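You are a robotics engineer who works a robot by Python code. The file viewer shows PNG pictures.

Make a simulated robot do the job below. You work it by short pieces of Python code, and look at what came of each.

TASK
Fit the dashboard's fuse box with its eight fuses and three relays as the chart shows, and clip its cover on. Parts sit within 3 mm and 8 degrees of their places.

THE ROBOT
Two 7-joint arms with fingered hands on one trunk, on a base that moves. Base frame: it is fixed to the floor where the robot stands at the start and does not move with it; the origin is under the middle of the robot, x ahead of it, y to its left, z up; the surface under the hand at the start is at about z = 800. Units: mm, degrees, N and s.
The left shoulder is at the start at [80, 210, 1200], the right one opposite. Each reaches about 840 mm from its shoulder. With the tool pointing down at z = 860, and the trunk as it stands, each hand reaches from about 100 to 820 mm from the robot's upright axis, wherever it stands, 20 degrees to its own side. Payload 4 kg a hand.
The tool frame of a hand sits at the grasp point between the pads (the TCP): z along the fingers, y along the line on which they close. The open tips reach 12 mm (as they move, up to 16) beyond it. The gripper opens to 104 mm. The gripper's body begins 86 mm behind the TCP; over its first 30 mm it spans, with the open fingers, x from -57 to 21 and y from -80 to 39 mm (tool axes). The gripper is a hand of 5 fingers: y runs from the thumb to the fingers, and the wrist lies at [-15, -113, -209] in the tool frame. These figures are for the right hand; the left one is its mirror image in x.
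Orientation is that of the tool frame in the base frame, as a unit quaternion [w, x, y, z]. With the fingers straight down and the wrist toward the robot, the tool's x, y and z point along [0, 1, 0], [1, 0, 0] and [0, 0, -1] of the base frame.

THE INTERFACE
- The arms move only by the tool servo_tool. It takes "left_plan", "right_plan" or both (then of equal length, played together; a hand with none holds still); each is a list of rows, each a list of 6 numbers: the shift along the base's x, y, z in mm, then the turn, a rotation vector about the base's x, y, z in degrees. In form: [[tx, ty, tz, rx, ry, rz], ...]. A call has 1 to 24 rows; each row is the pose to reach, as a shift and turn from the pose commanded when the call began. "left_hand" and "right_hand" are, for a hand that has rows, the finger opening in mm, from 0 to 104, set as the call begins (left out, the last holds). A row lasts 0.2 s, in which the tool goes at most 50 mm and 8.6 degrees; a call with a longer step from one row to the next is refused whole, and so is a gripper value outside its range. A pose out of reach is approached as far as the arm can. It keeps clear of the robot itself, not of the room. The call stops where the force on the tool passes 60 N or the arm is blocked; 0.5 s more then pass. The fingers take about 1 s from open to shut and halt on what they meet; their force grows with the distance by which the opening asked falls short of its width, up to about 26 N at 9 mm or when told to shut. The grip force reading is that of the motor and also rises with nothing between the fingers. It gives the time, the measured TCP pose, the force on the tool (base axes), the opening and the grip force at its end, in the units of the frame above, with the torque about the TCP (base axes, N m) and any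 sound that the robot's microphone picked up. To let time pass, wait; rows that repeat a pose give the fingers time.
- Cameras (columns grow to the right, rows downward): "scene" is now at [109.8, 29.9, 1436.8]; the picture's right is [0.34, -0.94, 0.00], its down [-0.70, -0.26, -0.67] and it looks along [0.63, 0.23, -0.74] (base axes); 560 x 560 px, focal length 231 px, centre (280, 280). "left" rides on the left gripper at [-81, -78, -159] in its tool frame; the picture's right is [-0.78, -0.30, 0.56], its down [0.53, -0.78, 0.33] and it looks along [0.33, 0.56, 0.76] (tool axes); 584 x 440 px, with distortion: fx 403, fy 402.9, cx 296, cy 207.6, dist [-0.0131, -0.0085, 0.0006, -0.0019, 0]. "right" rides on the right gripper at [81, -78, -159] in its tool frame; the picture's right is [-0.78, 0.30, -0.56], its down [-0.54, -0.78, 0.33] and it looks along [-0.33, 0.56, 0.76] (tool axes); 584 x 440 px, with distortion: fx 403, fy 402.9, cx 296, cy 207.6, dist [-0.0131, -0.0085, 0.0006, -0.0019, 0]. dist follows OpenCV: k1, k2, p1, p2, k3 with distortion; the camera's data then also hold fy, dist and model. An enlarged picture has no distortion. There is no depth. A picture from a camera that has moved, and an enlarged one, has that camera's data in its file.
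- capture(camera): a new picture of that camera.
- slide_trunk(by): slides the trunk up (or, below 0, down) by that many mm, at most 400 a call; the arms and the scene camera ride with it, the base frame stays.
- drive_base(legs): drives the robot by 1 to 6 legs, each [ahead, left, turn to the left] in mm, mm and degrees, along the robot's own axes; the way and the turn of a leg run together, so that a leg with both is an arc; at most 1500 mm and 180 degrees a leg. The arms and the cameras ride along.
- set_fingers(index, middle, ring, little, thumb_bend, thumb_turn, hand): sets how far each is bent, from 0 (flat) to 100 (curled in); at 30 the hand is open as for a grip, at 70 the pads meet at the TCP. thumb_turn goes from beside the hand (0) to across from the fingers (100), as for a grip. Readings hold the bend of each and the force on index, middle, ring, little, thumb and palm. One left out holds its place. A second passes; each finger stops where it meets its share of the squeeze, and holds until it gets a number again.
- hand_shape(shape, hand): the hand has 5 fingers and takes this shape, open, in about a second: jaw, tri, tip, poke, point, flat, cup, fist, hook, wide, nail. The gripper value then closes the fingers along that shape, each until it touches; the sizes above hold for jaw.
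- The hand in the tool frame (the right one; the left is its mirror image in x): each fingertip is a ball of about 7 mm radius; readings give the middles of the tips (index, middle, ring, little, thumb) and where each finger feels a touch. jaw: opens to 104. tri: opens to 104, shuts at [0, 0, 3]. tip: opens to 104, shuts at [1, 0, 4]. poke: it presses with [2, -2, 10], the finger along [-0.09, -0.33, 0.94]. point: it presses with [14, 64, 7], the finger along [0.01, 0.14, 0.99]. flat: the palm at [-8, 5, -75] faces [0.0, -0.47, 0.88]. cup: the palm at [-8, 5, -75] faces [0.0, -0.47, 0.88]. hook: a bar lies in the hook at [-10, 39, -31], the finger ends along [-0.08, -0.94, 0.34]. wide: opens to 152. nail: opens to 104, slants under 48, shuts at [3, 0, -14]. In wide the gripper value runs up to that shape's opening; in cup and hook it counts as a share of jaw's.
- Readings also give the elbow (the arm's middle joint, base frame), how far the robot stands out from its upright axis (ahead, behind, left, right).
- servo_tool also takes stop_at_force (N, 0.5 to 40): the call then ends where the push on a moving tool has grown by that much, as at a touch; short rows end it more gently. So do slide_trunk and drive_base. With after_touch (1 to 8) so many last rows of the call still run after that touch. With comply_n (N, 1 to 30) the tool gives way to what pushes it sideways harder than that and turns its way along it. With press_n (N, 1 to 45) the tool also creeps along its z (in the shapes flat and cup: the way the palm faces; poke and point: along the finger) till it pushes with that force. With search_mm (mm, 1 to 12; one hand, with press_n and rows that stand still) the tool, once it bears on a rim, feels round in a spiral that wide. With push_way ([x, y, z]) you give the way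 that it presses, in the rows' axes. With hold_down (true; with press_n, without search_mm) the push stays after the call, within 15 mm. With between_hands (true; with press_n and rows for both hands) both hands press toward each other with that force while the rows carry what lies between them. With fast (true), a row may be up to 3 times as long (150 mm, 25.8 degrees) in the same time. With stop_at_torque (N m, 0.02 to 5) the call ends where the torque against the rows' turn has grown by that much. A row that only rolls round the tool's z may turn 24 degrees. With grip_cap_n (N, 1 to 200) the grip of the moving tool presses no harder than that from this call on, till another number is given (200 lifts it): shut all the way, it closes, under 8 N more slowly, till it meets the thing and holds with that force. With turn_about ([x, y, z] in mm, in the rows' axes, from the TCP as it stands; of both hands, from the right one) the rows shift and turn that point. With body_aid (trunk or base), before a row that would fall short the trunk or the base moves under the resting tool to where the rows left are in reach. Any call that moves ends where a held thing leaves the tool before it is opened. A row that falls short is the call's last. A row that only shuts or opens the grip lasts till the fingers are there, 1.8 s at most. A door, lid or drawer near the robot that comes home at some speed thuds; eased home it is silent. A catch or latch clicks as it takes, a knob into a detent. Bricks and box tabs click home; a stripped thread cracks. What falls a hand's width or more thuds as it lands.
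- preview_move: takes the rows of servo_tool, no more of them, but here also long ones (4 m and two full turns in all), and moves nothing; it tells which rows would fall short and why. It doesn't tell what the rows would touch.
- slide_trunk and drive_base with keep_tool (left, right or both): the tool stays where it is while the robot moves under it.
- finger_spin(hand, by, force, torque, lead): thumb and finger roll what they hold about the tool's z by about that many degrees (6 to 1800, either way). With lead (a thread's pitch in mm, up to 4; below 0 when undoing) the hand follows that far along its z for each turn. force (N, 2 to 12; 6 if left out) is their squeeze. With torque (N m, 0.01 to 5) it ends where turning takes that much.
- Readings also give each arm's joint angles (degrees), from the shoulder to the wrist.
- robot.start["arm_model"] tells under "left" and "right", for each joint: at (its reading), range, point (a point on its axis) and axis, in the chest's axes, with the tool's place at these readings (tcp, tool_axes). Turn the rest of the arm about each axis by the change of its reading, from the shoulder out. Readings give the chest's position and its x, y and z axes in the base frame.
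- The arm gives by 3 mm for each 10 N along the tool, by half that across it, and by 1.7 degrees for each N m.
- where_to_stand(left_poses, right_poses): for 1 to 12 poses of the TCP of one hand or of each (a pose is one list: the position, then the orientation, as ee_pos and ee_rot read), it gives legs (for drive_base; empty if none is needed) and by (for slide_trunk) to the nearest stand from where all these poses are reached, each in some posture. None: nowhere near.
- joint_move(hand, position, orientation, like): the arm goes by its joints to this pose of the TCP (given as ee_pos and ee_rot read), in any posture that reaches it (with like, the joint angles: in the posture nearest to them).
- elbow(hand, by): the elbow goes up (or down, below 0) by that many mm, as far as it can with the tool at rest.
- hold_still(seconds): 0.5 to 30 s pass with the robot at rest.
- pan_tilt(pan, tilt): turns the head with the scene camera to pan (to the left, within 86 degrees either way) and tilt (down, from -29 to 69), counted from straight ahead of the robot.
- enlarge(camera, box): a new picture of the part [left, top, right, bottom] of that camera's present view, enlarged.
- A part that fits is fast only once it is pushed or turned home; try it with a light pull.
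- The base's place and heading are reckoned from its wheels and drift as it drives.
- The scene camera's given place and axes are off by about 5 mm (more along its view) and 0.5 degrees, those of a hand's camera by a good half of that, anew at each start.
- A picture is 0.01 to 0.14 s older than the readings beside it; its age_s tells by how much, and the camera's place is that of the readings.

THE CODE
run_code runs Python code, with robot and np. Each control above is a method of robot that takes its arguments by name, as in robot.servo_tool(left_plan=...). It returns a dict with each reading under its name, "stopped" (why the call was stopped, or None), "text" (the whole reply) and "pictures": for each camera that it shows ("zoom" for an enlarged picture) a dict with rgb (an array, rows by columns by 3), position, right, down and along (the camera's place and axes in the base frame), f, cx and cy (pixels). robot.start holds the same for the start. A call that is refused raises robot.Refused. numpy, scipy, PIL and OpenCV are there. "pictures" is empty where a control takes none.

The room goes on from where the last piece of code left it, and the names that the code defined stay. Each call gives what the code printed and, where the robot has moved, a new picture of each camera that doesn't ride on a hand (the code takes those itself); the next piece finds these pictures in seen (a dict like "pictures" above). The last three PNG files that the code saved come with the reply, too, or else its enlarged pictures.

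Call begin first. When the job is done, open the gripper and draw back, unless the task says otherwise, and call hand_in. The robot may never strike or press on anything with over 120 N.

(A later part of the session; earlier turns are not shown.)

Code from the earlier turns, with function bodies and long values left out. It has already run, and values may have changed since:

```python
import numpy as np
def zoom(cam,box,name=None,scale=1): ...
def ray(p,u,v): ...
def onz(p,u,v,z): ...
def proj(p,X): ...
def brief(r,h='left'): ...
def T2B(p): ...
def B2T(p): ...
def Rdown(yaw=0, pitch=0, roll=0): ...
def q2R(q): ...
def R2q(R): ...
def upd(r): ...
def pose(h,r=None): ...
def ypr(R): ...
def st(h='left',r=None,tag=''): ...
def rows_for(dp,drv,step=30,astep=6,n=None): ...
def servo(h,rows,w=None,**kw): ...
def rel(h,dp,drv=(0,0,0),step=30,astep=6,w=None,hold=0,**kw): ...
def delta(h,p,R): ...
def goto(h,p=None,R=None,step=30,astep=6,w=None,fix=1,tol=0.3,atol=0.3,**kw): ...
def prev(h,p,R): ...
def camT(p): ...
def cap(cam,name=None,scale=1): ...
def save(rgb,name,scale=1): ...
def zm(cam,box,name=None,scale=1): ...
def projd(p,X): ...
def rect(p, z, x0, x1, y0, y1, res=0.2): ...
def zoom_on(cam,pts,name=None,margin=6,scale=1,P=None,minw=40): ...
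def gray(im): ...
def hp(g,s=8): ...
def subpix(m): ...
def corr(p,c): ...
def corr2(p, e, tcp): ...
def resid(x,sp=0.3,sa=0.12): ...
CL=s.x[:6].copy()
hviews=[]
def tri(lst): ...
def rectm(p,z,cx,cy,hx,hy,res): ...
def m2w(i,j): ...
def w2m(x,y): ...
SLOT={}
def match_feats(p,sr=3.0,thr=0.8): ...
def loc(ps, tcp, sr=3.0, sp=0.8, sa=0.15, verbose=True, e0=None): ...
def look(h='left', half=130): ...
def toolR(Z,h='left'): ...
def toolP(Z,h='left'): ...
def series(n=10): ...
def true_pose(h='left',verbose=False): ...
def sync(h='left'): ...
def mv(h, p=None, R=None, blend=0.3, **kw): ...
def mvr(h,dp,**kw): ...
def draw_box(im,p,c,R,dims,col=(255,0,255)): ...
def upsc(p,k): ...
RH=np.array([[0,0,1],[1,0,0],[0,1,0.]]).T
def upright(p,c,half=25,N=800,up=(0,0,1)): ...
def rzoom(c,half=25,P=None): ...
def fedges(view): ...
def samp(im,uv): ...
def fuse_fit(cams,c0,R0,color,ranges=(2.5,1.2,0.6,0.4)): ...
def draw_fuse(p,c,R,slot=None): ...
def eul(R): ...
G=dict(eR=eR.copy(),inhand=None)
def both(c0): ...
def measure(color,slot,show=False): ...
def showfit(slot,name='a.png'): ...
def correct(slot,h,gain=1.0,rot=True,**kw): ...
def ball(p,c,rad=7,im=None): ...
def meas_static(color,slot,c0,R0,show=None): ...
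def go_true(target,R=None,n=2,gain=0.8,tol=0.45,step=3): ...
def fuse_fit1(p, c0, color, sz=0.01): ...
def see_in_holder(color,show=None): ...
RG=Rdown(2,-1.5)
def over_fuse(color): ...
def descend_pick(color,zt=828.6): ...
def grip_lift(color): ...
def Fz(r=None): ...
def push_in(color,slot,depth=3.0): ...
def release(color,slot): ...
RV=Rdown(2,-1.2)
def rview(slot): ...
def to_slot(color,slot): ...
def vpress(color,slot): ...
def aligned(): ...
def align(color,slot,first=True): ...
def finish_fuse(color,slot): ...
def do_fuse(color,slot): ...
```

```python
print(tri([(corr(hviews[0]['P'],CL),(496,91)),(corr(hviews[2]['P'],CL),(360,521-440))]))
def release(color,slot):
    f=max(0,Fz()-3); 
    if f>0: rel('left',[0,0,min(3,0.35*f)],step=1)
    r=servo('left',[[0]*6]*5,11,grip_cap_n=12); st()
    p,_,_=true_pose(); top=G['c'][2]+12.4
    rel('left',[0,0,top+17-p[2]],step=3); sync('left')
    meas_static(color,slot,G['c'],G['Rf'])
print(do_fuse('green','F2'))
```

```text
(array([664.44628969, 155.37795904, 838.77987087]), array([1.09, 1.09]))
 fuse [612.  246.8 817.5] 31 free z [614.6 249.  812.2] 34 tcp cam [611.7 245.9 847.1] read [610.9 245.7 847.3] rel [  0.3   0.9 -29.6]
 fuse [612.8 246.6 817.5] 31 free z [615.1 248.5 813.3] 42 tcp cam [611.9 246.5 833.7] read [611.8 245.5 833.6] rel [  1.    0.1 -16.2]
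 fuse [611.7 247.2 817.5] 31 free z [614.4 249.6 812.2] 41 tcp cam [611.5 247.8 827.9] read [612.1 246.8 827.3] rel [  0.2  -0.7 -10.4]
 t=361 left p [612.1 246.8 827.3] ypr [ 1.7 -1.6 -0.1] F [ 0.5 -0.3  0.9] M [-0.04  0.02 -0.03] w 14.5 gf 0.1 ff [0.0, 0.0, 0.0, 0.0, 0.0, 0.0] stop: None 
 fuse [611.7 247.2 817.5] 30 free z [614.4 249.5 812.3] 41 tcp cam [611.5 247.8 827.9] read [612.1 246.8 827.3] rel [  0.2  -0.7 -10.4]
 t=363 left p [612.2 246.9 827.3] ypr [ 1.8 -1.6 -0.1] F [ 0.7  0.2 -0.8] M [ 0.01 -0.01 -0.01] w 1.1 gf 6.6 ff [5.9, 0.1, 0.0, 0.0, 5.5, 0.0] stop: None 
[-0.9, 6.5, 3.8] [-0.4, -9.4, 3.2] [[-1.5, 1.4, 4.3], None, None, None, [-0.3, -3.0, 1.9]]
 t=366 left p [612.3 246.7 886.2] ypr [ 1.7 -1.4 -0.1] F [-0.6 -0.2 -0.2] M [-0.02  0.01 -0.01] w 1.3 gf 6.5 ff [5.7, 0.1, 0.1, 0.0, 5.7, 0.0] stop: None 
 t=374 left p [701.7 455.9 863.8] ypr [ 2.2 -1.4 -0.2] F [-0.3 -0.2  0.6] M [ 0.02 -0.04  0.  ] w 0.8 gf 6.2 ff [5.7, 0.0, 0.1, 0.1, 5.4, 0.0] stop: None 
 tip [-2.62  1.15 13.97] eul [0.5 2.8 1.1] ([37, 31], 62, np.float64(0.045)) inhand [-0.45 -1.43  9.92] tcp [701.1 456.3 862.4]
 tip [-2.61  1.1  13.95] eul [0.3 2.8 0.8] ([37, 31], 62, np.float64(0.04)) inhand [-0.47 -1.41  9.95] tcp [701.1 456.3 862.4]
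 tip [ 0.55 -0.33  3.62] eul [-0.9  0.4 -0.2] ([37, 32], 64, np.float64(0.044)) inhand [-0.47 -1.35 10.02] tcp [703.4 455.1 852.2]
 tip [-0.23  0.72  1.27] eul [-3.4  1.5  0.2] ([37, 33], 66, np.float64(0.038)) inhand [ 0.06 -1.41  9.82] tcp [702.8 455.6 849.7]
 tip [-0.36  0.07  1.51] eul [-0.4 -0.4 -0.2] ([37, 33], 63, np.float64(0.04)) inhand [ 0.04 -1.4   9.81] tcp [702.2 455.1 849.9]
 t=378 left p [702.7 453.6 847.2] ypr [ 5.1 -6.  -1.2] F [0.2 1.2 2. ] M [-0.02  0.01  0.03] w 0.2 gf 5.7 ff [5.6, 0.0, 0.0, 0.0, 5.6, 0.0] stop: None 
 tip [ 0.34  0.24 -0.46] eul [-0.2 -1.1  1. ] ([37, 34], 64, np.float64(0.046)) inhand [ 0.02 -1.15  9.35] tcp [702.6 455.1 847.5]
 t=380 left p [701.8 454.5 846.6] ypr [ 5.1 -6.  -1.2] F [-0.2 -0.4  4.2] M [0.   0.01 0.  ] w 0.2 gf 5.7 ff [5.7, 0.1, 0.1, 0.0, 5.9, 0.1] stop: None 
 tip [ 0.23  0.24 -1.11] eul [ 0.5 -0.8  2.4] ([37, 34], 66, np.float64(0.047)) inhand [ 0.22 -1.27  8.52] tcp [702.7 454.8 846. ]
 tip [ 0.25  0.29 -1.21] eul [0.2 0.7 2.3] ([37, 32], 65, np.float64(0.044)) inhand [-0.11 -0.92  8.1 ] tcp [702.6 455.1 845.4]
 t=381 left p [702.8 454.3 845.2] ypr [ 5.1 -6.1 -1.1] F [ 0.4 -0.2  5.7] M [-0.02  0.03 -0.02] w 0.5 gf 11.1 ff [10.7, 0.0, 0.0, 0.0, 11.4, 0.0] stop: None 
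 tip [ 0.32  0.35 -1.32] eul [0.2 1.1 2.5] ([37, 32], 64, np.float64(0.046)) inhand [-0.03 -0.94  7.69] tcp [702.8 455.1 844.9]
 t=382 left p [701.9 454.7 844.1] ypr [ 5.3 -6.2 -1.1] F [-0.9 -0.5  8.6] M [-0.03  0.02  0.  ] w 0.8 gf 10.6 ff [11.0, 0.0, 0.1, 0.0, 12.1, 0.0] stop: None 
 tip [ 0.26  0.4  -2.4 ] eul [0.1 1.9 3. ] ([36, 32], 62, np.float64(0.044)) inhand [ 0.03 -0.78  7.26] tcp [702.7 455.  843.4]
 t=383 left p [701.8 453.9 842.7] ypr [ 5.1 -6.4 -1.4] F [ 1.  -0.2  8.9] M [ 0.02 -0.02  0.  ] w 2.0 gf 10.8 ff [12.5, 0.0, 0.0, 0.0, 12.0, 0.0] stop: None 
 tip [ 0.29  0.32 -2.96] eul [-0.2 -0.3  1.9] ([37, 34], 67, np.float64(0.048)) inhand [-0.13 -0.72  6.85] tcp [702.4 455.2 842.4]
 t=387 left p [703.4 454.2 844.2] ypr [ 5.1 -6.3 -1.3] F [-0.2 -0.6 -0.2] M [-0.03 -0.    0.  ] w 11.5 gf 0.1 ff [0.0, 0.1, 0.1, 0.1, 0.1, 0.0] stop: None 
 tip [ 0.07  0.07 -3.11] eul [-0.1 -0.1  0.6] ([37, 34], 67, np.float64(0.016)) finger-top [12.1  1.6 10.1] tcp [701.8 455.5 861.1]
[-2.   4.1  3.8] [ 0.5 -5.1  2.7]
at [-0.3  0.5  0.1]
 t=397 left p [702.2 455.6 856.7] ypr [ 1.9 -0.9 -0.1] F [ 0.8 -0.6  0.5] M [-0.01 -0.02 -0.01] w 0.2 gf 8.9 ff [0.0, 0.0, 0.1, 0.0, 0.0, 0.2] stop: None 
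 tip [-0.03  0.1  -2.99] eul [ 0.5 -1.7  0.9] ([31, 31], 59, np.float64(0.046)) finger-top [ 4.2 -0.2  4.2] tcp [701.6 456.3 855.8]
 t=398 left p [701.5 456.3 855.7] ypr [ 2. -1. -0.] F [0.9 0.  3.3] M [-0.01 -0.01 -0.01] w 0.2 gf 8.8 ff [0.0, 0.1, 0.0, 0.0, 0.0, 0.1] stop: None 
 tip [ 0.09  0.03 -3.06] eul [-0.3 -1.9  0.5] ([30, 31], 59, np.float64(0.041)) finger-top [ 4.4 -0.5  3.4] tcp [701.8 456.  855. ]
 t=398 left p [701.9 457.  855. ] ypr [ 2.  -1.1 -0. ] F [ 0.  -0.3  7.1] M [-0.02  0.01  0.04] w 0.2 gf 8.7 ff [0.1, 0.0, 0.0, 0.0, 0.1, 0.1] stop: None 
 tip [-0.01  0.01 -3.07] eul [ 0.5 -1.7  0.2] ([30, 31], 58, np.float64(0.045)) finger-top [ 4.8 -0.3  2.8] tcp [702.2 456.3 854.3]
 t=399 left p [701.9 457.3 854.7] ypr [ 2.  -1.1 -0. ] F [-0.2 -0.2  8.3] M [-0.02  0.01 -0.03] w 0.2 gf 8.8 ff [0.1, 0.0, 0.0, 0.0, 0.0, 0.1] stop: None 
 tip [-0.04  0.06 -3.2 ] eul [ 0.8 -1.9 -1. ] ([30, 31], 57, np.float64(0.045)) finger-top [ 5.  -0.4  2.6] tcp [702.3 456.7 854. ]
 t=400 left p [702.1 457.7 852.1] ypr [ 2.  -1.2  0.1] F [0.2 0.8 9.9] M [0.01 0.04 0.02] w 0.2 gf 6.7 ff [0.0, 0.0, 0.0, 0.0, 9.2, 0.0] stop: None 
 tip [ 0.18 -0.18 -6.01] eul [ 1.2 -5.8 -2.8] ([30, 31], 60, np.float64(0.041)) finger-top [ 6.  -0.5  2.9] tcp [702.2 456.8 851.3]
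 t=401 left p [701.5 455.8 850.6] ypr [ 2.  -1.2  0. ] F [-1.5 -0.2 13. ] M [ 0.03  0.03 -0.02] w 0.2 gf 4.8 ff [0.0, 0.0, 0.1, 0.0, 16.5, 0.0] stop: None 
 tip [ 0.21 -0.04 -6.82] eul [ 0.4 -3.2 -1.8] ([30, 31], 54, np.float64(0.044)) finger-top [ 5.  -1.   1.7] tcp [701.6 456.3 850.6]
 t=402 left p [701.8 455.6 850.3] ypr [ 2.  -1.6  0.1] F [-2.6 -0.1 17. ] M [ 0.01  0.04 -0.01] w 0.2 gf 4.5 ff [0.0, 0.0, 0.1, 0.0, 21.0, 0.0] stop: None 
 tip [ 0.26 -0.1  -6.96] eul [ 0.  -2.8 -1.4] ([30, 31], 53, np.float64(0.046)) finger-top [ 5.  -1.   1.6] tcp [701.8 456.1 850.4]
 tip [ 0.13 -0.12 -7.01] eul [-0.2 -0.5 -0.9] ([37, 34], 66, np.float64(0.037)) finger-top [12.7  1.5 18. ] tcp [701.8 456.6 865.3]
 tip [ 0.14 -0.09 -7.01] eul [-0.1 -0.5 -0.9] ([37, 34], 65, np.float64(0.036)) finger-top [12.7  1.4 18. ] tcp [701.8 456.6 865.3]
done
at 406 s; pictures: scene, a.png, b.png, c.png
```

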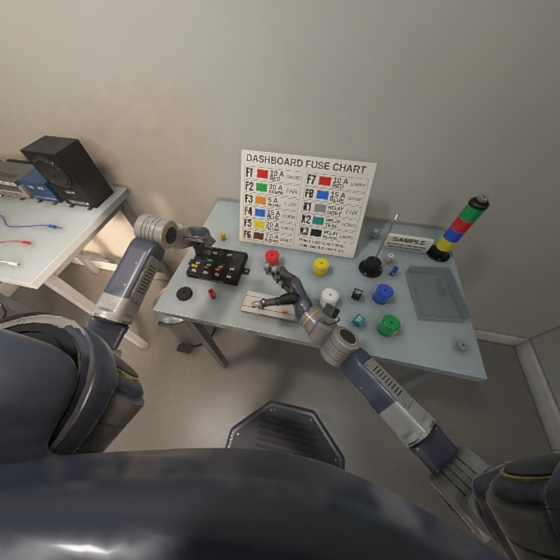

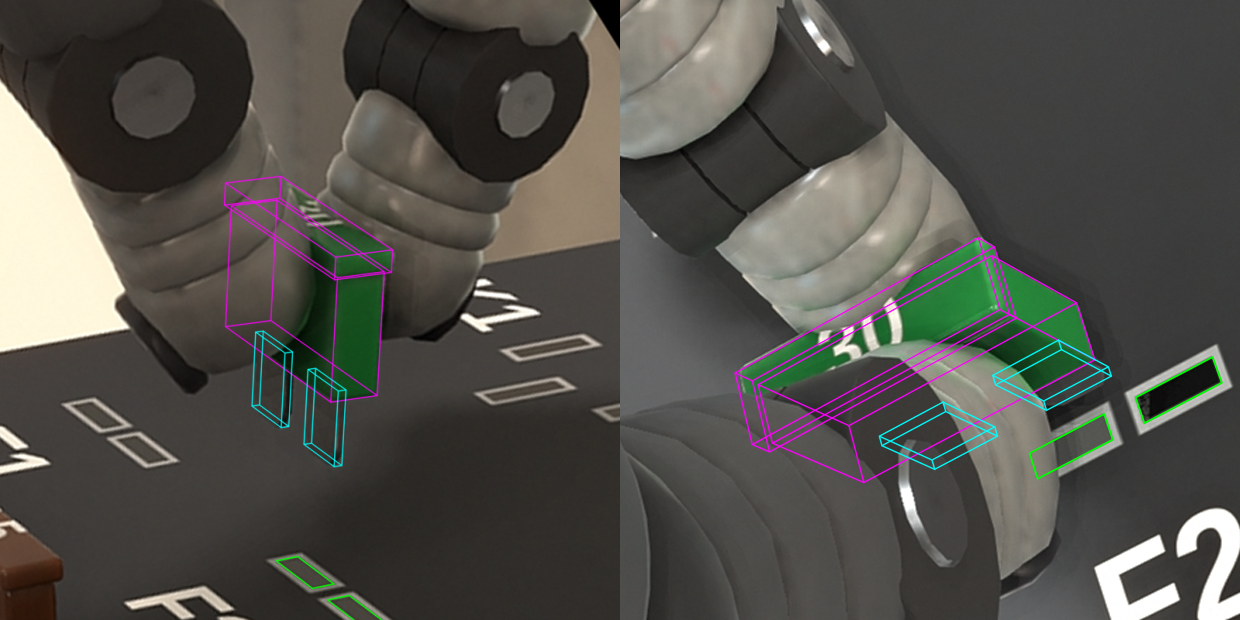

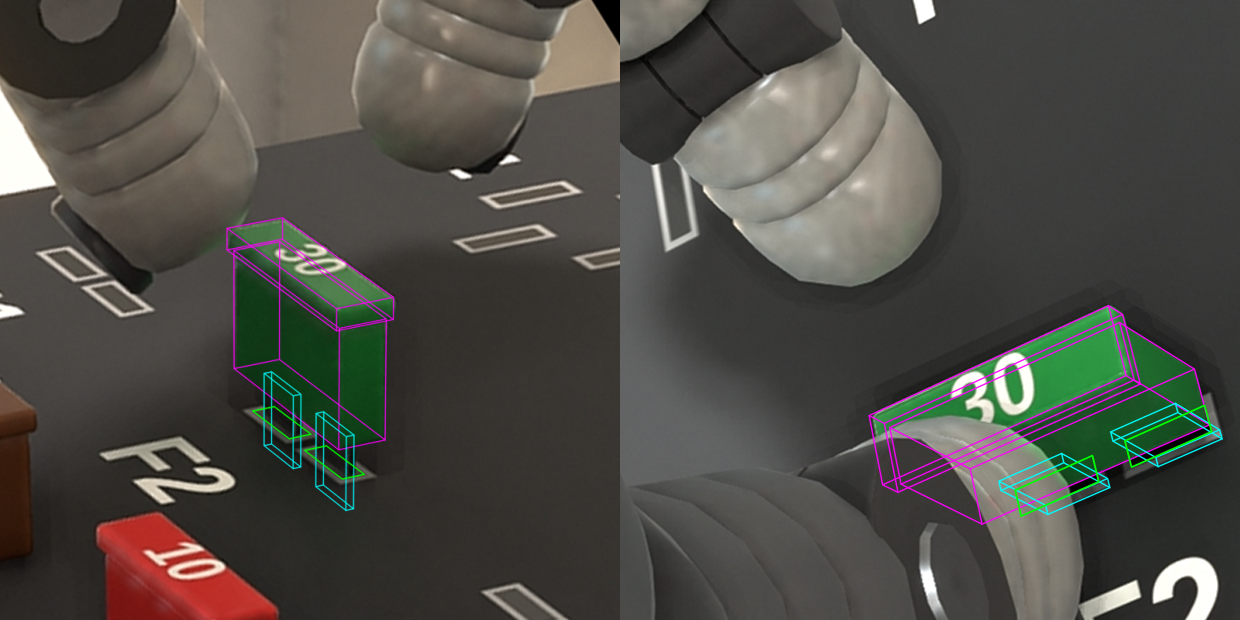

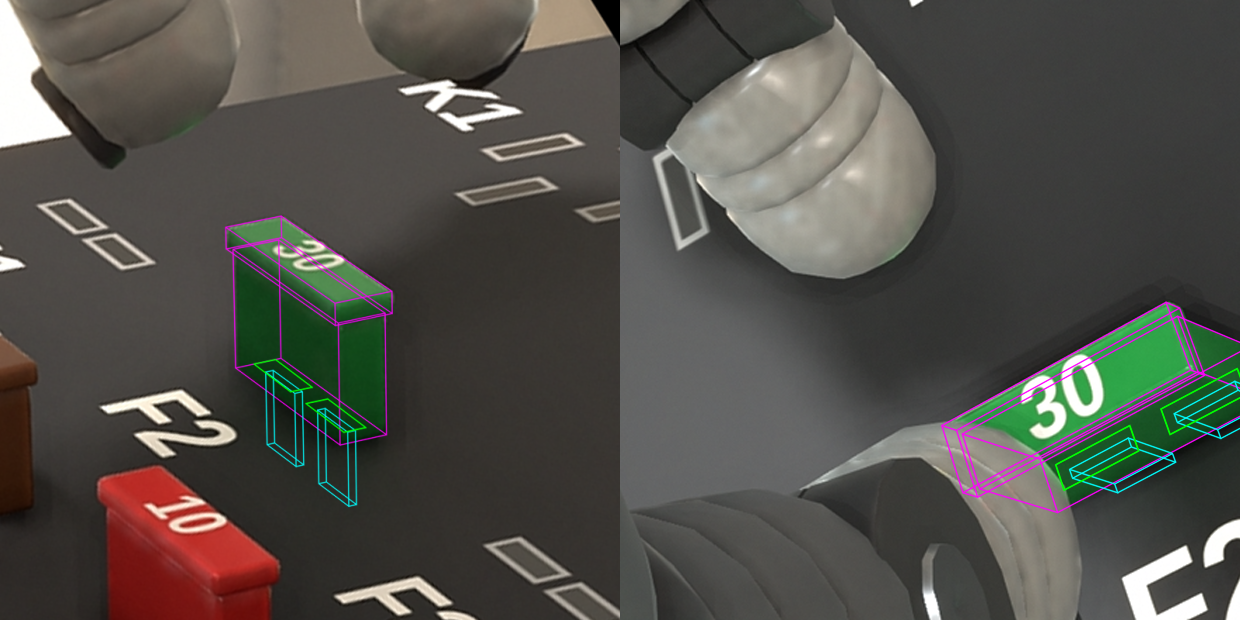

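```python
print(do_fuse('red2','F1'))
```

```text
fuse [575.3 134.9 817.5] 33 free z [577.2 136.6 813.5] 34 tcp cam [575.8 134.8 848.1] read [577.4 135.7 847.4] rel [ -0.5   0.1 -30.6]
 fuse [575.6 134.9 817.5] 32 free z [578.4 137.4 812.1] 43 tcp cam [576.3 135.7 831.8] read [576.5 135.7 832.7] rel [ -0.7  -0.7 -14.3]
 fuse [576.3 135.2 817.5] 32 free z [579.1 137.6 812.2] 43 tcp cam [576.1 136.1 828.4] read [574.6 136.4 828.7] rel [  0.2  -0.9 -10.9]
 t=418 left p [574.6 136.4 828.7] ypr [ 2.  -1.4  0.3] F [ 0.2 -0.2 -0.1] M [ 0.01 -0.01 -0.03] w 14.5 gf 0.1 ff [0.1, 0.0, 0.1, 0.0, 0.0, 0.0] stop: None 
 fuse [576.3 135.2 817.5] 32 free z [579.1 137.7 812.2] 43 tcp cam [576.1 136.1 828.4] read [574.6 136.4 828.7] rel [  0.2  -0.9 -10.9]
 t=420 left p [574.6 136.3 828.7] ypr [ 2.  -1.4  0.3] F [ 1.2 -0.3 -0.2] M [-0.02 -0.04 -0.01] w 2.8 gf 6.1 ff [4.9, 0.0, 0.1, 0.0, 4.6, 0.1] stop: None 
[-0.1, 8.6, 3.5] [-0.4, -8.7, 2.9] [[-0.8, 3.1, 4.2], None, None, None, [-0.5, -1.6, 3.4]]
 t=423 left p [574.9 134.7 884.9] ypr [ 2.  -1.4  0.3] F [ 0.4 -0.4  0.3] M [ 0.07 -0.02 -0.02] w 2.8 gf 6.0 ff [4.8, 0.0, 0.0, 0.0, 4.8, 0.1] stop: None 
 t=433 left p [701.2 495.9 861.6] ypr [ 2.1 -1.7  0.1] F [ 0.8 -0.8  0.3] M [ 0.01  0.02 -0.01] w 3.7 gf 6.6 ff [5.4, 0.1, 0.1, 0.0, 5.4, 0.1] stop: None 
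 tip [-0.88  0.53 10.07] eul [-1.2  0.9  1.5] ([36, 32], 63, np.float64(0.037)) inhand [-0.05 -0.19 12.1 ] tcp [701.3 495.2 860.7]
 tip [-0.81  0.58  9.96] eul [-1.4  0.9  1.4] ([36, 32], 62, np.float64(0.052)) inhand [ 0.   -0.11 12.21] tcp [701.3 495.2 860.7]
 tip [-0.42 -0.47  3.47] eul [-0.3  0.3 -0.3] ([36, 32], 63, np.float64(0.045)) inhand [ 0.   -0.05 12.27] tcp [701.4 494.7 854.2]
 tip [0.13 0.02 1.01] eul [-0.3 -0.3  0.7] ([36, 32], 65, np.float64(0.032)) inhand [ 0.14  0.09 12.09] tcp [701.8 494.9 851.6]
 t=436 left p [702.4 494.7 850.6] ypr [ 3.4 -2.2 -1.3] F [ 0.4 -0.2  1.2] M [-0.02  0.02 -0.02] w 2.8 gf 6.0 ff [5.5, 0.0, 0.0, 0.0, 5.6, 0.1] stop: None 
 tip [0.28 0.07 0.13] eul [ 0.1 -1.1 -0.1] ([37, 32], 64, np.float64(0.046)) inhand [-0.26  0.2  11.76] tcp [701.7 495.4 850.4]
 t=437 left p [702.4 496.9 848. ] ypr [ 3.4 -2.2 -1.2] F [-0.1 -1.   1.6] M [-0.02  0.01  0.04] w 2.9 gf 5.8 ff [5.2, 0.0, 0.1, 0.0, 5.0, 0.1] stop: None 
 tip [ 0.32 -0.03 -0.26] eul [-0.  -0.4  0.6] ([37, 34], 71, np.float64(0.043)) inhand [-0.14  0.18  9.63] tcp [701.9 495.1 847.8]
 t=438 left p [701.5 494.8 846.6] ypr [ 3.4 -2.2 -1.2] F [ 0.  -0.9  3. ] M [-0.    0.03  0.  ] w 2.9 gf 5.9 ff [5.1, 0.0, 0.0, 0.0, 5.2, 0.0] stop: None 
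 tip [ 0.3  -0.02 -0.87] eul [-0.1  0.1  0.8] ([37, 34], 69, np.float64(0.047)) inhand [-0.15  0.11  9.09] tcp [702.  495.1 846.7]
 t=439 left p [702.1 495.7 845.9] ypr [ 3.4 -2.3 -1.2] F [ 0.4 -0.   5.1] M [-0.01  0.03  0.02] w 3.0 gf 6.1 ff [4.9, 0.0, 0.0, 0.0, 5.5, 0.1] stop: None 
 tip [ 0.36  0.03 -1.34] eul [-0.1  1.2  0.8] ([37, 34], 69, np.float64(0.037)) inhand [-0.16  0.25  7.66] tcp [702.1 495.1 844.8]
 tip [ 0.35 -0.   -1.41] eul [-0.2  1.3  0.4] ([37, 34], 67, np.float64(0.044)) inhand [-0.12  0.2   7.65] tcp [702.2 495.1 844.7]
 t=440 left p [701.9 495.9 845.4] ypr [ 3.4 -2.5 -1.4] F [ 0.1 -0.8  6.4] M [-0.   -0.01  0.02] w 0.9 gf 11.5 ff [10.3, 0.0, 0.1, 0.0, 9.7, 0.0] stop: None 
 tip [ 0.35  0.07 -1.67] eul [-0.2  0.1 -0.1] ([37, 34], 68, np.float64(0.047)) inhand [-0.2   0.34  7.48] tcp [701.9 495.3 844.3]
 t=441 left p [702.1 495.4 842.5] ypr [ 3.5 -2.6 -1.3] F [-0.5 -0.   8.4] M [-0.02 -0.   -0.01] w 0.9 gf 10.9 ff [9.9, 0.1, 0.0, 0.0, 10.6, 0.0] stop: None 
 tip [ 0.35  0.11 -2.61] eul [-0.2  1.8  0.2] ([37, 34], 70, np.float64(0.041)) inhand [-0.17  0.09  7.2 ] tcp [702.4 495.2 843.1]
 t=442 left p [702.4 494.  842.5] ypr [ 3.6 -2.6 -1.4] F [ 0.6 -1.   9.6] M [ 0.01 -0.    0.01] w 0.9 gf 10.9 ff [10.5, 0.1, 0.0, 0.0, 10.4, 0.1] stop: None 
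 tip [ 0.19  0.19 -2.93] eul [-0.   1.2  0.1] ([37, 34], 69, np.float64(0.035)) inhand [-0.18  0.17  6.88] tcp [702.  495.3 842.4]
 t=446 left p [703.4 495.  843.4] ypr [ 3.5 -2.4 -1.3] F [0.3 0.3 0.4] M [ 0.01 -0.01 -0.03] w 10.8 gf 0.0 ff [0.0, 0.0, 0.0, 0.0, 0.1, 0.0] stop: None 
 tip [ 0.03 -0.16 -3.06] eul [-0.2  1.9 -1.6] ([37, 34], 70, np.float64(0.024)) finger-top [9.8 0.2 8.5] tcp [700.9 496.  859.7]
[-1.8  3.   3.8] [ 0.  -6.   2.7]
at [ 0.1 -0.3 -0.4]
 t=453 left p [704.  495.6 855.9] ypr [ 2.1 -1.1 -0.2] F [-0.4  0.8  0.9] M [-0.    0.03  0.  ] w 0.2 gf 9.0 ff [0.0, 0.0, 0.0, 0.0, 0.0, 0.0] stop: None 
 tip [-0.   -0.09 -2.95] eul [ 0.2  1.3 -1.2] ([31, 31], 57, np.float64(0.011)) finger-top [ 4.7 -1.5  4.2] tcp [704.2 495.3 855.9]
 t=454 left p [704.9 496.  855.1] ypr [ 2.1 -1.2 -0.3] F [0.3 0.  5.2] M [-0.01  0.01 -0.02] w 0.2 gf 6.9 ff [0.1, 0.0, 0.0, 0.0, 0.1, 0.0] stop: None 
 tip [ 0.   -0.11 -3.  ] eul [ 0.5 -1.9 -1.6] ([30, 31], 56, np.float64(0.04)) finger-top [ 5.  -2.4  2.8] tcp [704.3 495.3 855.1]
 t=455 left p [704.5 496.  854.7] ypr [ 2.1 -1.2 -0.1] F [-1.5 -0.1  7.4] M [0.02 0.06 0.02] w 0.2 gf 8.9 ff [0.0, 0.1, 0.0, 0.1, 10.7, 0.0] stop: None 
 tip [ 0.17 -0.05 -3.01] eul [-0.5 -5.2 -1.8] ([30, 31], 55, np.float64(0.04)) finger-top [ 7.9 -2.4  3.6] tcp [703.9 495.3 854.8]
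 t=456 left p [703.1 494.8 854.3] ypr [ 2.  -1.3 -0.1] F [-1.3  0.2  9.2] M [0.01 0.05 0.03] w 0.2 gf 4.8 ff [0.1, 0.0, 0.0, 0.0, 14.6, 0.0] stop: None 
 tip [ 0.04  0.02 -3.24] eul [ 1.3 -5.4 -3.2] ([25, 30], 49, np.float64(0.028)) finger-top [ 6.2 -3.7  2.8] tcp [703.8 495.2 854.4]
 t=457 left p [704.8 495.1 853.9] ypr [ 2.  -1.5 -0.1] F [-1.7  0.9 12.2] M [0.03 0.13 0.03] w 0.2 gf 4.8 ff [0.1, 0.0, 0.0, 0.1, 18.9, 0.0] stop: None 
 tip [-0.49 -0.08 -4.  ] eul [ 5.9 -7.  -8.5] ([26, 31], 51, np.float64(0.043)) finger-top [ 5.8 -3.5  3.6] tcp [704.3 496.2 853.4]
 t=458 left p [704.5 495.8 852.9] ypr [ 2.  -1.5 -0.1] F [-1.1  1.3 15.1] M [ 0.01  0.11 -0.04] w 0.2 gf 4.7 ff [0.0, 0.1, 0.0, 0.0, 20.9, 0.0] stop: None 
 tip [-0.44 -0.17 -4.51] eul [ 5.4 -5.9 -9.9] ([26, 30], 49, np.float64(0.041)) finger-top [ 6.  -3.7  3.5] tcp [704.9 496.4 852.8]
 t=458 left p [703.9 493.8 851.8] ypr [ 2.  -1.5 -0.1] F [-1.9 -0.  15.7] M [ 0.    0.11 -0.01] w 0.2 gf 5.2 ff [0.0, 0.0, 0.0, 0.1, 22.8, 0.0] stop: None 
 tip [ 0.34  0.18 -6.94] eul [ 1.9 -7.2 -3.5] ([27, 31], 46, np.float64(0.041)) finger-top [ 5.1 -3.7  3.7] tcp [704.6 494.7 850.8]
 tip [ 0.11  0.2  -6.89] eul [ 0.2 -0.3 -1.9] ([31, 31], 59, np.float64(0.044)) finger-top [15.1 -1.  18.4] tcp [704.8 495.2 865.7]
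 tip [ 0.13  0.2  -6.95] eul [-0.1 -0.2 -2. ] ([31, 32], 60, np.float64(0.039)) finger-top [15.  -1.  18.5] tcp [704.8 495.2 865.7]
done
at 462 s; pictures: scene, a.png, b.png, c.png
```

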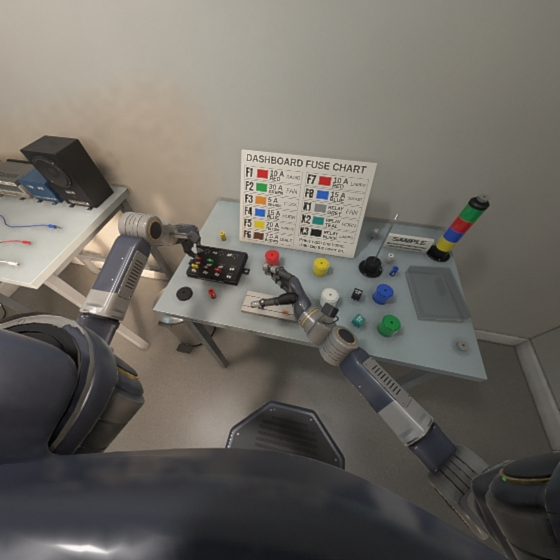

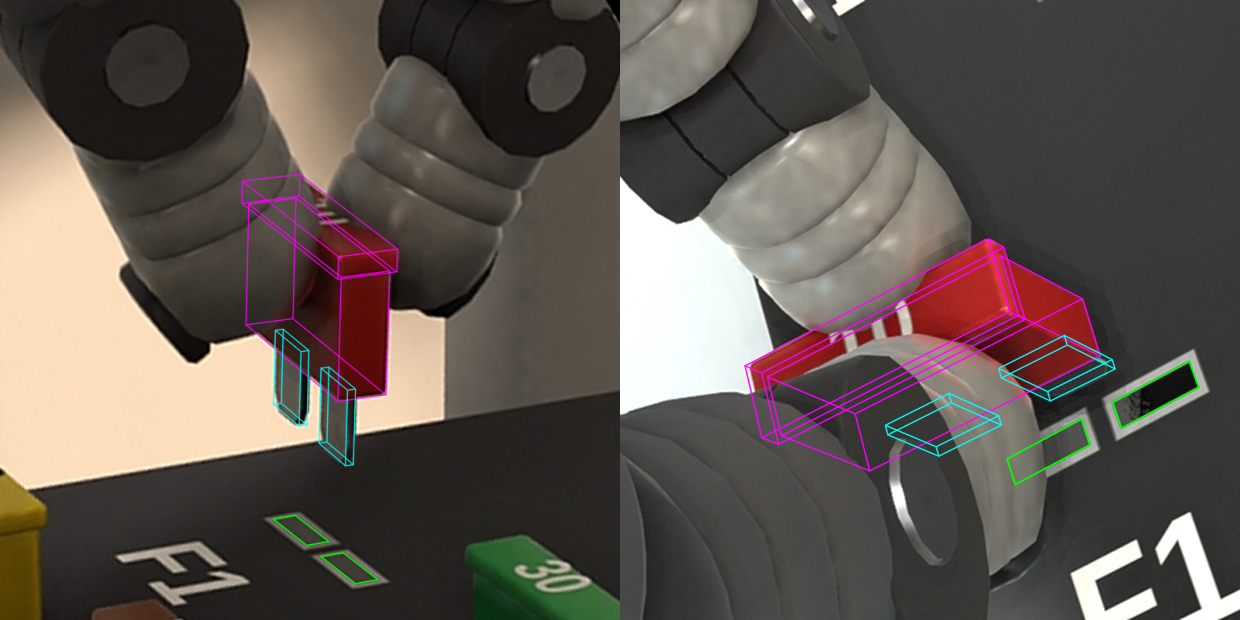

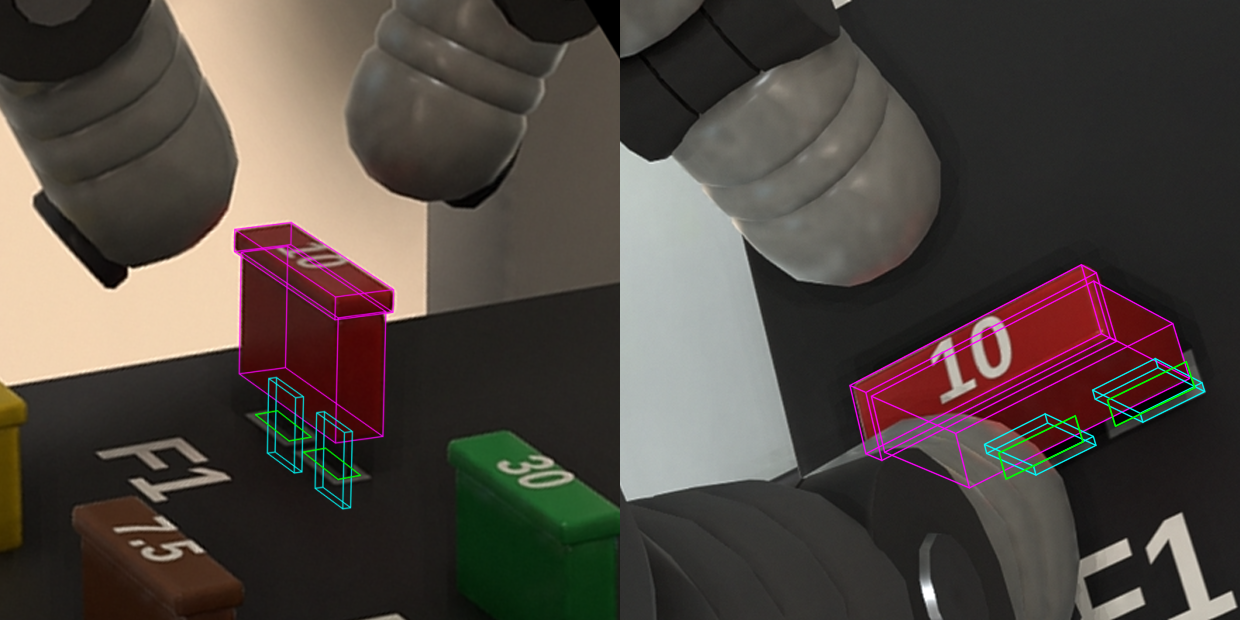

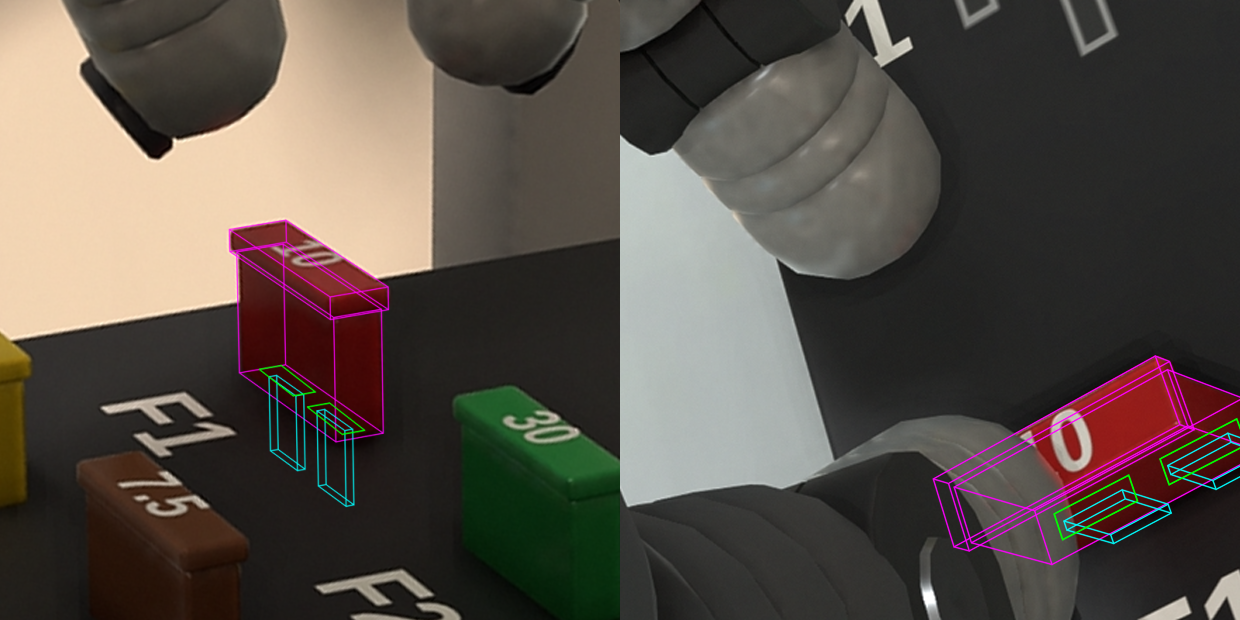

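```python
def vpress(color,slot,dy=-0.7,fend=13):
    r=servo('left',[[0]*6]*8,0,grip_cap_n=6); r=servo('left',[[0]*6]*3,0,grip_cap_n=12); ft=np.array(r['left_fingertips']); print(ft[0],ft[4])
    mid=(ft[0]+ft[4])/2; top=G['c']+G['Rf']@[0,0,12.4]; s_=SLOT[slot]
    e=eul(G['Rf'])
    tgt=np.array([(top[0]+s_[0])/2-mid[1]-0.8,s_[1]-mid[0]+dy+np.clip(0.2*e[2],-1,1),top[2]+10])
    p,_=go_true(tgt,RV,n=3,tol=0.5); print('at',(p-tgt).round(1))
    for k in range(10):
        r=rel('left',[0,0,-2.3],step=0.8); print('  F',B2T(r['left_force']).round(1),end='')
        meas_static(color,slot,np.r_[s_[:2],G['c'][2]],np.eye(3))
        e=eul(G['Rf'])
        if r['stopped'] or Fz()>fend+5 or (abs(e[1])>10 and G['q'][1]>45): break
        if G['tip'][2]<-6.5 and Fz()>fend and abs(e[2])<2: break
    rel('left',[0,0,24],step=3); servo('left',[[0]*6]*4,13); rel('left',[-2,-1,0]); sync('left')
    meas_static(color,slot,np.r_[s_[:2],G['c'][2]],np.eye(3)); meas_static(color,slot,G['c'],G['Rf'])
    return G['tip'][2]<-6.6
vpress('red2','F1',-1.5,14)
print(do_fuse('orange','F3'))
```

```text
[-5.8  2.9  4.1] [ 0.3 -3.5  3.2]
at [0.3 0.3 0.1]
  F [-0.   0.2 -0.2] tip [-0.01  0.22 -6.89] eul [ 1.2  0.1 -2. ] ([27, 31], 57, np.float64(0.044)) finger-top [ 1.  -3.1  5.6] tcp [701.8 495.6 852.4]
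  F [-0.3 -0.   1.9] tip [-0.06  0.25 -6.81] eul [ 1.7 -0.4 -1.2] ([26, 29], 51, np.float64(0.049)) finger-top [ 0.8 -3.1  4.5] tcp [701.4 495.4 851.4]
  F [-0.2  0.9  5.6] tip [-0.03  0.24 -6.83] eul [ 1.4 -0.1 -1.4] ([26, 27], 53, np.float64(0.048)) finger-top [ 0.5 -3.   3.9] tcp [701.8 495.4 850.8]
  F [-0.5  0.1  8.7] tip [-0.11  0.13 -6.87] eul [ 1.3  0.3 -0.6] ([26, 27], 51, np.float64(0.041)) finger-top [ 0.9 -2.8  3.4] tcp [702.2 495.2 850.3]
  F [ 0.3 -0.5 11.8] tip [ 0.11  0.13 -7.01] eul [ 1.1 -3.2 -0.7] ([26, 27], 52, np.float64(0.045)) finger-top [-0.7 -2.5  3.2] tcp [703.1 495.3 849.9]
  F [-0.1  0.  14.7] tip [ 0.07  0.19 -7.08] eul [ 1.4 -2.5 -0.5] ([26, 27], 52, np.float64(0.04)) finger-top [-0.6 -2.5  3.1] tcp [703.4 495.4 849.7]
 tip [ 0.12  0.2  -7.01] eul [ 0.  -0.5 -0.2] ([37, 33], 69, np.float64(0.011)) finger-top [11.  -0.8 16.4] tcp [700.3 495.3 864.1]
 tip [ 0.12  0.18 -7.  ] eul [-0.  -0.5 -0.2] ([37, 33], 69, np.float64(0.045)) finger-top [11.  -0.8 16.4] tcp [700.3 495.3 864.1]
 fuse [576.  172.3 817.5] 36 free z [577.6 173.6 814.2] 37 tcp cam [575.7 172.2 847.2] read [575.6 173.5 846.6] rel [  0.4   0.1 -29.7]
 fuse [574.7 172.7 817.5] 34 free z [576.6 174.4 813.7] 43 tcp cam [576.2 174.3 832.1] read [578.  174.1 832.1] rel [ -1.5  -1.6 -14.6]
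 fuse [576.9 173.  817.5] 34 free z [579.1 174.8 813.4] 43 tcp cam [575.6 172.3 828.8] read [574.3 172.2 828.3] rel [  1.3   0.7 -11.3]
 fuse [576.6 173.8 817.5] 34 free z [578.5 175.4 813.8] 43 tcp cam [575.8 174.7 828.8] read [575.1 172.7 828. ] rel [  0.8  -1.  -11.3]
 t=500 left p [575.1 172.7 828. ] ypr [ 2.  -1.6 -0.3] F [-0.6  0.2  0.4] M [ 0.01  0.01 -0.01] w 13.6 gf 0.0 ff [0.0, 0.0, 0.1, 0.0, 0.1, 0.0] stop: None 
 fuse [576.6 173.7 817.5] 33 free z [578.6 175.5 813.7] 43 tcp cam [575.8 174.7 828.8] read [575.1 172.7 828. ] rel [  0.8  -1.  -11.3]
 t=502 left p [575.2 172.4 828. ] ypr [ 2.  -1.6 -0.3] F [-0.5 -0.5 -0.2] M [ 0.01 -0.01  0.  ] w 2.2 gf 6.3 ff [6.1, 0.0, 0.0, 0.0, 5.5, 0.0] stop: None 
[-1.4, 6.1, 4.6] [0.1, -8.8, 1.6] [[-1.0, 1.7, 3.6], None, None, None, [-0.3, -2.4, 2.0]]
 t=505 left p [575.5 172.6 885. ] ypr [ 2.1 -1.4 -0.2] F [-0.3 -0.5  0.6] M [ 0.02 -0.04 -0.02] w 2.3 gf 6.0 ff [5.5, 0.1, 0.0, 0.0, 5.4, 0.0] stop: None 
 t=513 left p [701.3 416.  861.8] ypr [ 2.  -1.7 -0.4] F [-0.2  0.6 -0.6] M [-0.02 -0.   -0.02] w 1.3 gf 6.1 ff [5.6, 0.0, 0.1, 0.0, 5.6, 0.0] stop: None 
 tip [-1.93 -0.1  13.09] eul [-2.   2.5  0.5] ([37, 33], 68, np.float64(0.037)) inhand [-0.77 -1.36  9.68] tcp [701.6 415.5 861.3]
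 tip [-1.92 -0.1  13.09] eul [-2.1  2.4  0.5] ([37, 33], 69, np.float64(0.044)) inhand [-0.77 -1.36  9.69] tcp [701.6 415.5 861.3]
 tip [ 0.06 -0.04  2.9 ] eul [-0.1  0.5 -0.4] ([37, 33], 68, np.float64(0.045)) inhand [-0.77 -1.36  9.68] tcp [703.  415.8 851.1]
 tip [-0.98  0.18  2.1 ] eul [-0.6  0.9 -0.2] ([37, 33], 66, np.float64(0.039)) inhand [-0.64 -1.31  9.53] tcp [702.  415.8 850.2]
 tip [0.19 0.4  1.01] eul [-0.2  0.1  1.6] ([37, 33], 68, np.float64(0.043)) inhand [-0.32 -1.05  9.54] tcp [702.8 415.5 849.1]
 t=517 left p [703.7 415.8 847. ] ypr [ 4.1 -3.9 -0.8] F [-0.6  0.3  3.1] M [0.01 0.02 0.01] w 1.6 gf 6.2 ff [6.0, 0.0, 0.1, 0.1, 6.2, 0.0] stop: None 
 tip [ 0.22  0.27 -0.52] eul [-0.2  2.1 -0.6] ([37, 34], 69, np.float64(0.044)) inhand [-0.68 -1.28  8.91] tcp [703.3 416.  846.9]
 t=518 left p [704.1 414.7 847.3] ypr [ 4.2 -4.1 -0.9] F [-0.9 -0.   5.3] M [-0.03 -0.02 -0.03] w 1.7 gf 5.8 ff [6.2, 0.0, 0.0, 0.0, 6.6, 0.0] stop: None 
 tip [ 0.24  0.27 -1.1 ] eul [-0.1  2.8 -0.5] ([37, 34], 67, np.float64(0.048)) inhand [-0.64 -1.27  8.48] tcp [703.4 415.9 845.9]
 tip [ 0.29  0.36 -1.22] eul [-0.2  4.3  1.2] ([36, 33], 65, np.float64(0.045)) inhand [-1.22 -0.92  8.3 ] tcp [703.2 416.4 845.6]
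 t=519 left p [703.9 416.3 845.6] ypr [ 4.2 -4.  -0.9] F [-0.5  0.9  6.5] M [-0.03 -0.02  0.02] w 0.2 gf 10.7 ff [11.5, 0.0, 0.0, 0.0, 11.7, 0.1] stop: None 
 tip [ 0.3   0.41 -1.62] eul [-0.2  2.7 -0. ] ([37, 33], 66, np.float64(0.04)) inhand [-0.45 -0.93  7.93] tcp [703.1 415.8 844.8]
 t=520 left p [701.8 416.7 844.4] ypr [ 4.2 -4.1 -0.9] F [ 0.  -0.2  7.3] M [-0.01  0.    0.02] w 0.2 gf 10.9 ff [11.4, 0.1, 0.1, 0.0, 12.2, 0.0] stop: None 
 tip [ 0.26  0.4  -2.34] eul [-0.   2.9 -0.8] ([36, 33], 65, np.float64(0.041)) inhand [-0.53 -0.94  7.77] tcp [703.1 416.  844. ]
 t=521 left p [702.6 416.5 843.1] ypr [ 4.2 -4.2 -0.9] F [ 1.  -0.7 10.9] M [-0.03 -0.06  0.01] w 0.2 gf 11.2 ff [12.5, 0.0, 0.0, 0.0, 11.3, 0.0] stop: None 
 tip [ 0.22  0.25 -2.98] eul [-0.3  0.7 -1.3] ([37, 34], 68, np.float64(0.038)) inhand [-0.65 -0.29  7.52] tcp [702.2 415.9 843. ]
 t=522 left p [702.7 415.1 842.2] ypr [ 4.1 -4.4 -0.9] F [-0.8  0.  12.9] M [-0.05  0.06 -0.02] w 0.3 gf 10.7 ff [12.3, 0.0, 0.1, 0.0, 17.0, 0.0] stop: None 
 tip [ 0.22  0.26 -3.91] eul [-0.1  1.   2.5] ([37, 34], 69, np.float64(0.046)) inhand [-0.65 -0.48  7.22] tcp [702.4 415.5 841.8]
 t=526 left p [701.5 415.9 843. ] ypr [ 4.1 -3.9 -1. ] F [ 0.5 -0.8 -0.1] M [-0.   -0.04  0.02] w 9.4 gf 0.1 ff [0.0, 0.1, 0.0, 0.1, 0.2, 0.1] stop: None 
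 tip [ 0.2   0.22 -4.35] eul [-0.3  0.2  0.9] ([37, 33], 69, np.float64(0.035)) finger-top [11.1  0.7 10.2] tcp [701.8 415.1 859.9]
[-1.7  3.2  4.2] [ 1. -8.  4.]
at [-0.1  0.3 -0.3]
  F [-0.5  0.1  4.3] tip [-0.08  0.22 -4.19] eul [ 1.3 -0.3  1.4] ([28, 31], 55, np.float64(0.044)) finger-top [ 1.4 -2.4  5.6] tcp [703.8 415.1 855.5]
  F [ 0.2 -0.3  4.3] tip [-0.09  0.3  -4.6 ] eul [ 1.9 -0.1 -1. ] ([28, 31], 56, np.float64(0.044)) finger-top [ 1.4 -2.5  5.5] tcp [703.9 415.8 854.9]
  F [-0.3  0.4  6. ] tip [ 0.07  0.19 -5.45] eul [ 1.5 -1.5 -5.3] ([26, 30], 54, np.float64(0.04)) finger-top [ 1.2 -2.9  5. ] tcp [703.4 416.7 853.5]
  F [-0.6  1.8 10. ] tip [ 0.   -0.08 -5.59] eul [ 1.5 -0.9 -6.5] ([25, 26], 47, np.float64(0.038)) finger-top [ 1.2 -3.7  4.4] tcp [703.2 416.4 852.8]
  F [-1.8  1.6 13.7] tip [ 0.08 -0.19 -5.81] eul [ 0.6 -0.2 -8. ] ([25, 26], 48, np.float64(0.046)) finger-top [ 1.2 -3.8  4.3] tcp [703.6 416.7 852.4]
  F [-2.2  2.1 17.4] tip [ 0.01 -0.15 -5.91] eul [ 1.1 -0.1 -7.8] ([25, 25], 48, np.float64(0.01)) finger-top [ 1.1 -3.9  4.1] tcp [703.4 416.6 852.2]
  F [ 3.6  2.1 15.2] tip [-0.14  0.52 -6.06] eul [  6.  -10.9   3.7] ([28, 26], 45, np.float64(0.055)) finger-top [ 1.9 -2.7  3.9] tcp [705.5 414.5 849.2]
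  F [ 5.6 -0.6 16.3] tip [ 0.4  -0.17 -6.46] eul [  0.4 -10.3   0.4] ([24, 23], 44, np.float64(0.044)) finger-top [ 0.7 -4.4  4.4] tcp [706.7 413.8 848.3]
  F [ 7.7 -1.1 18.4] tip [ 0.71  0.46 -5.63] eul [ -0.4 -14.1   5.2] ([24, 25], 42, np.float64(0.046)) finger-top [ 2.3 -4.1  3.4] tcp [706.9 413.9 848.3]
 tip [ 0.19  0.35 -6.88] eul [-0.2 -0.9 -0.1] ([37, 34], 71, np.float64(0.023)) finger-top [13.1 -1.8 12.3] tcp [701.6 414.5 859.7]
 tip [ 0.19  0.32 -6.89] eul [-0.2 -0.9 -0.2] ([37, 34], 70, np.float64(0.01)) finger-top [13.1 -1.8 12.3] tcp [701.6 414.5 859.7]
done
at 566 s; pictures: scene, a.png, b.png, c.png
```

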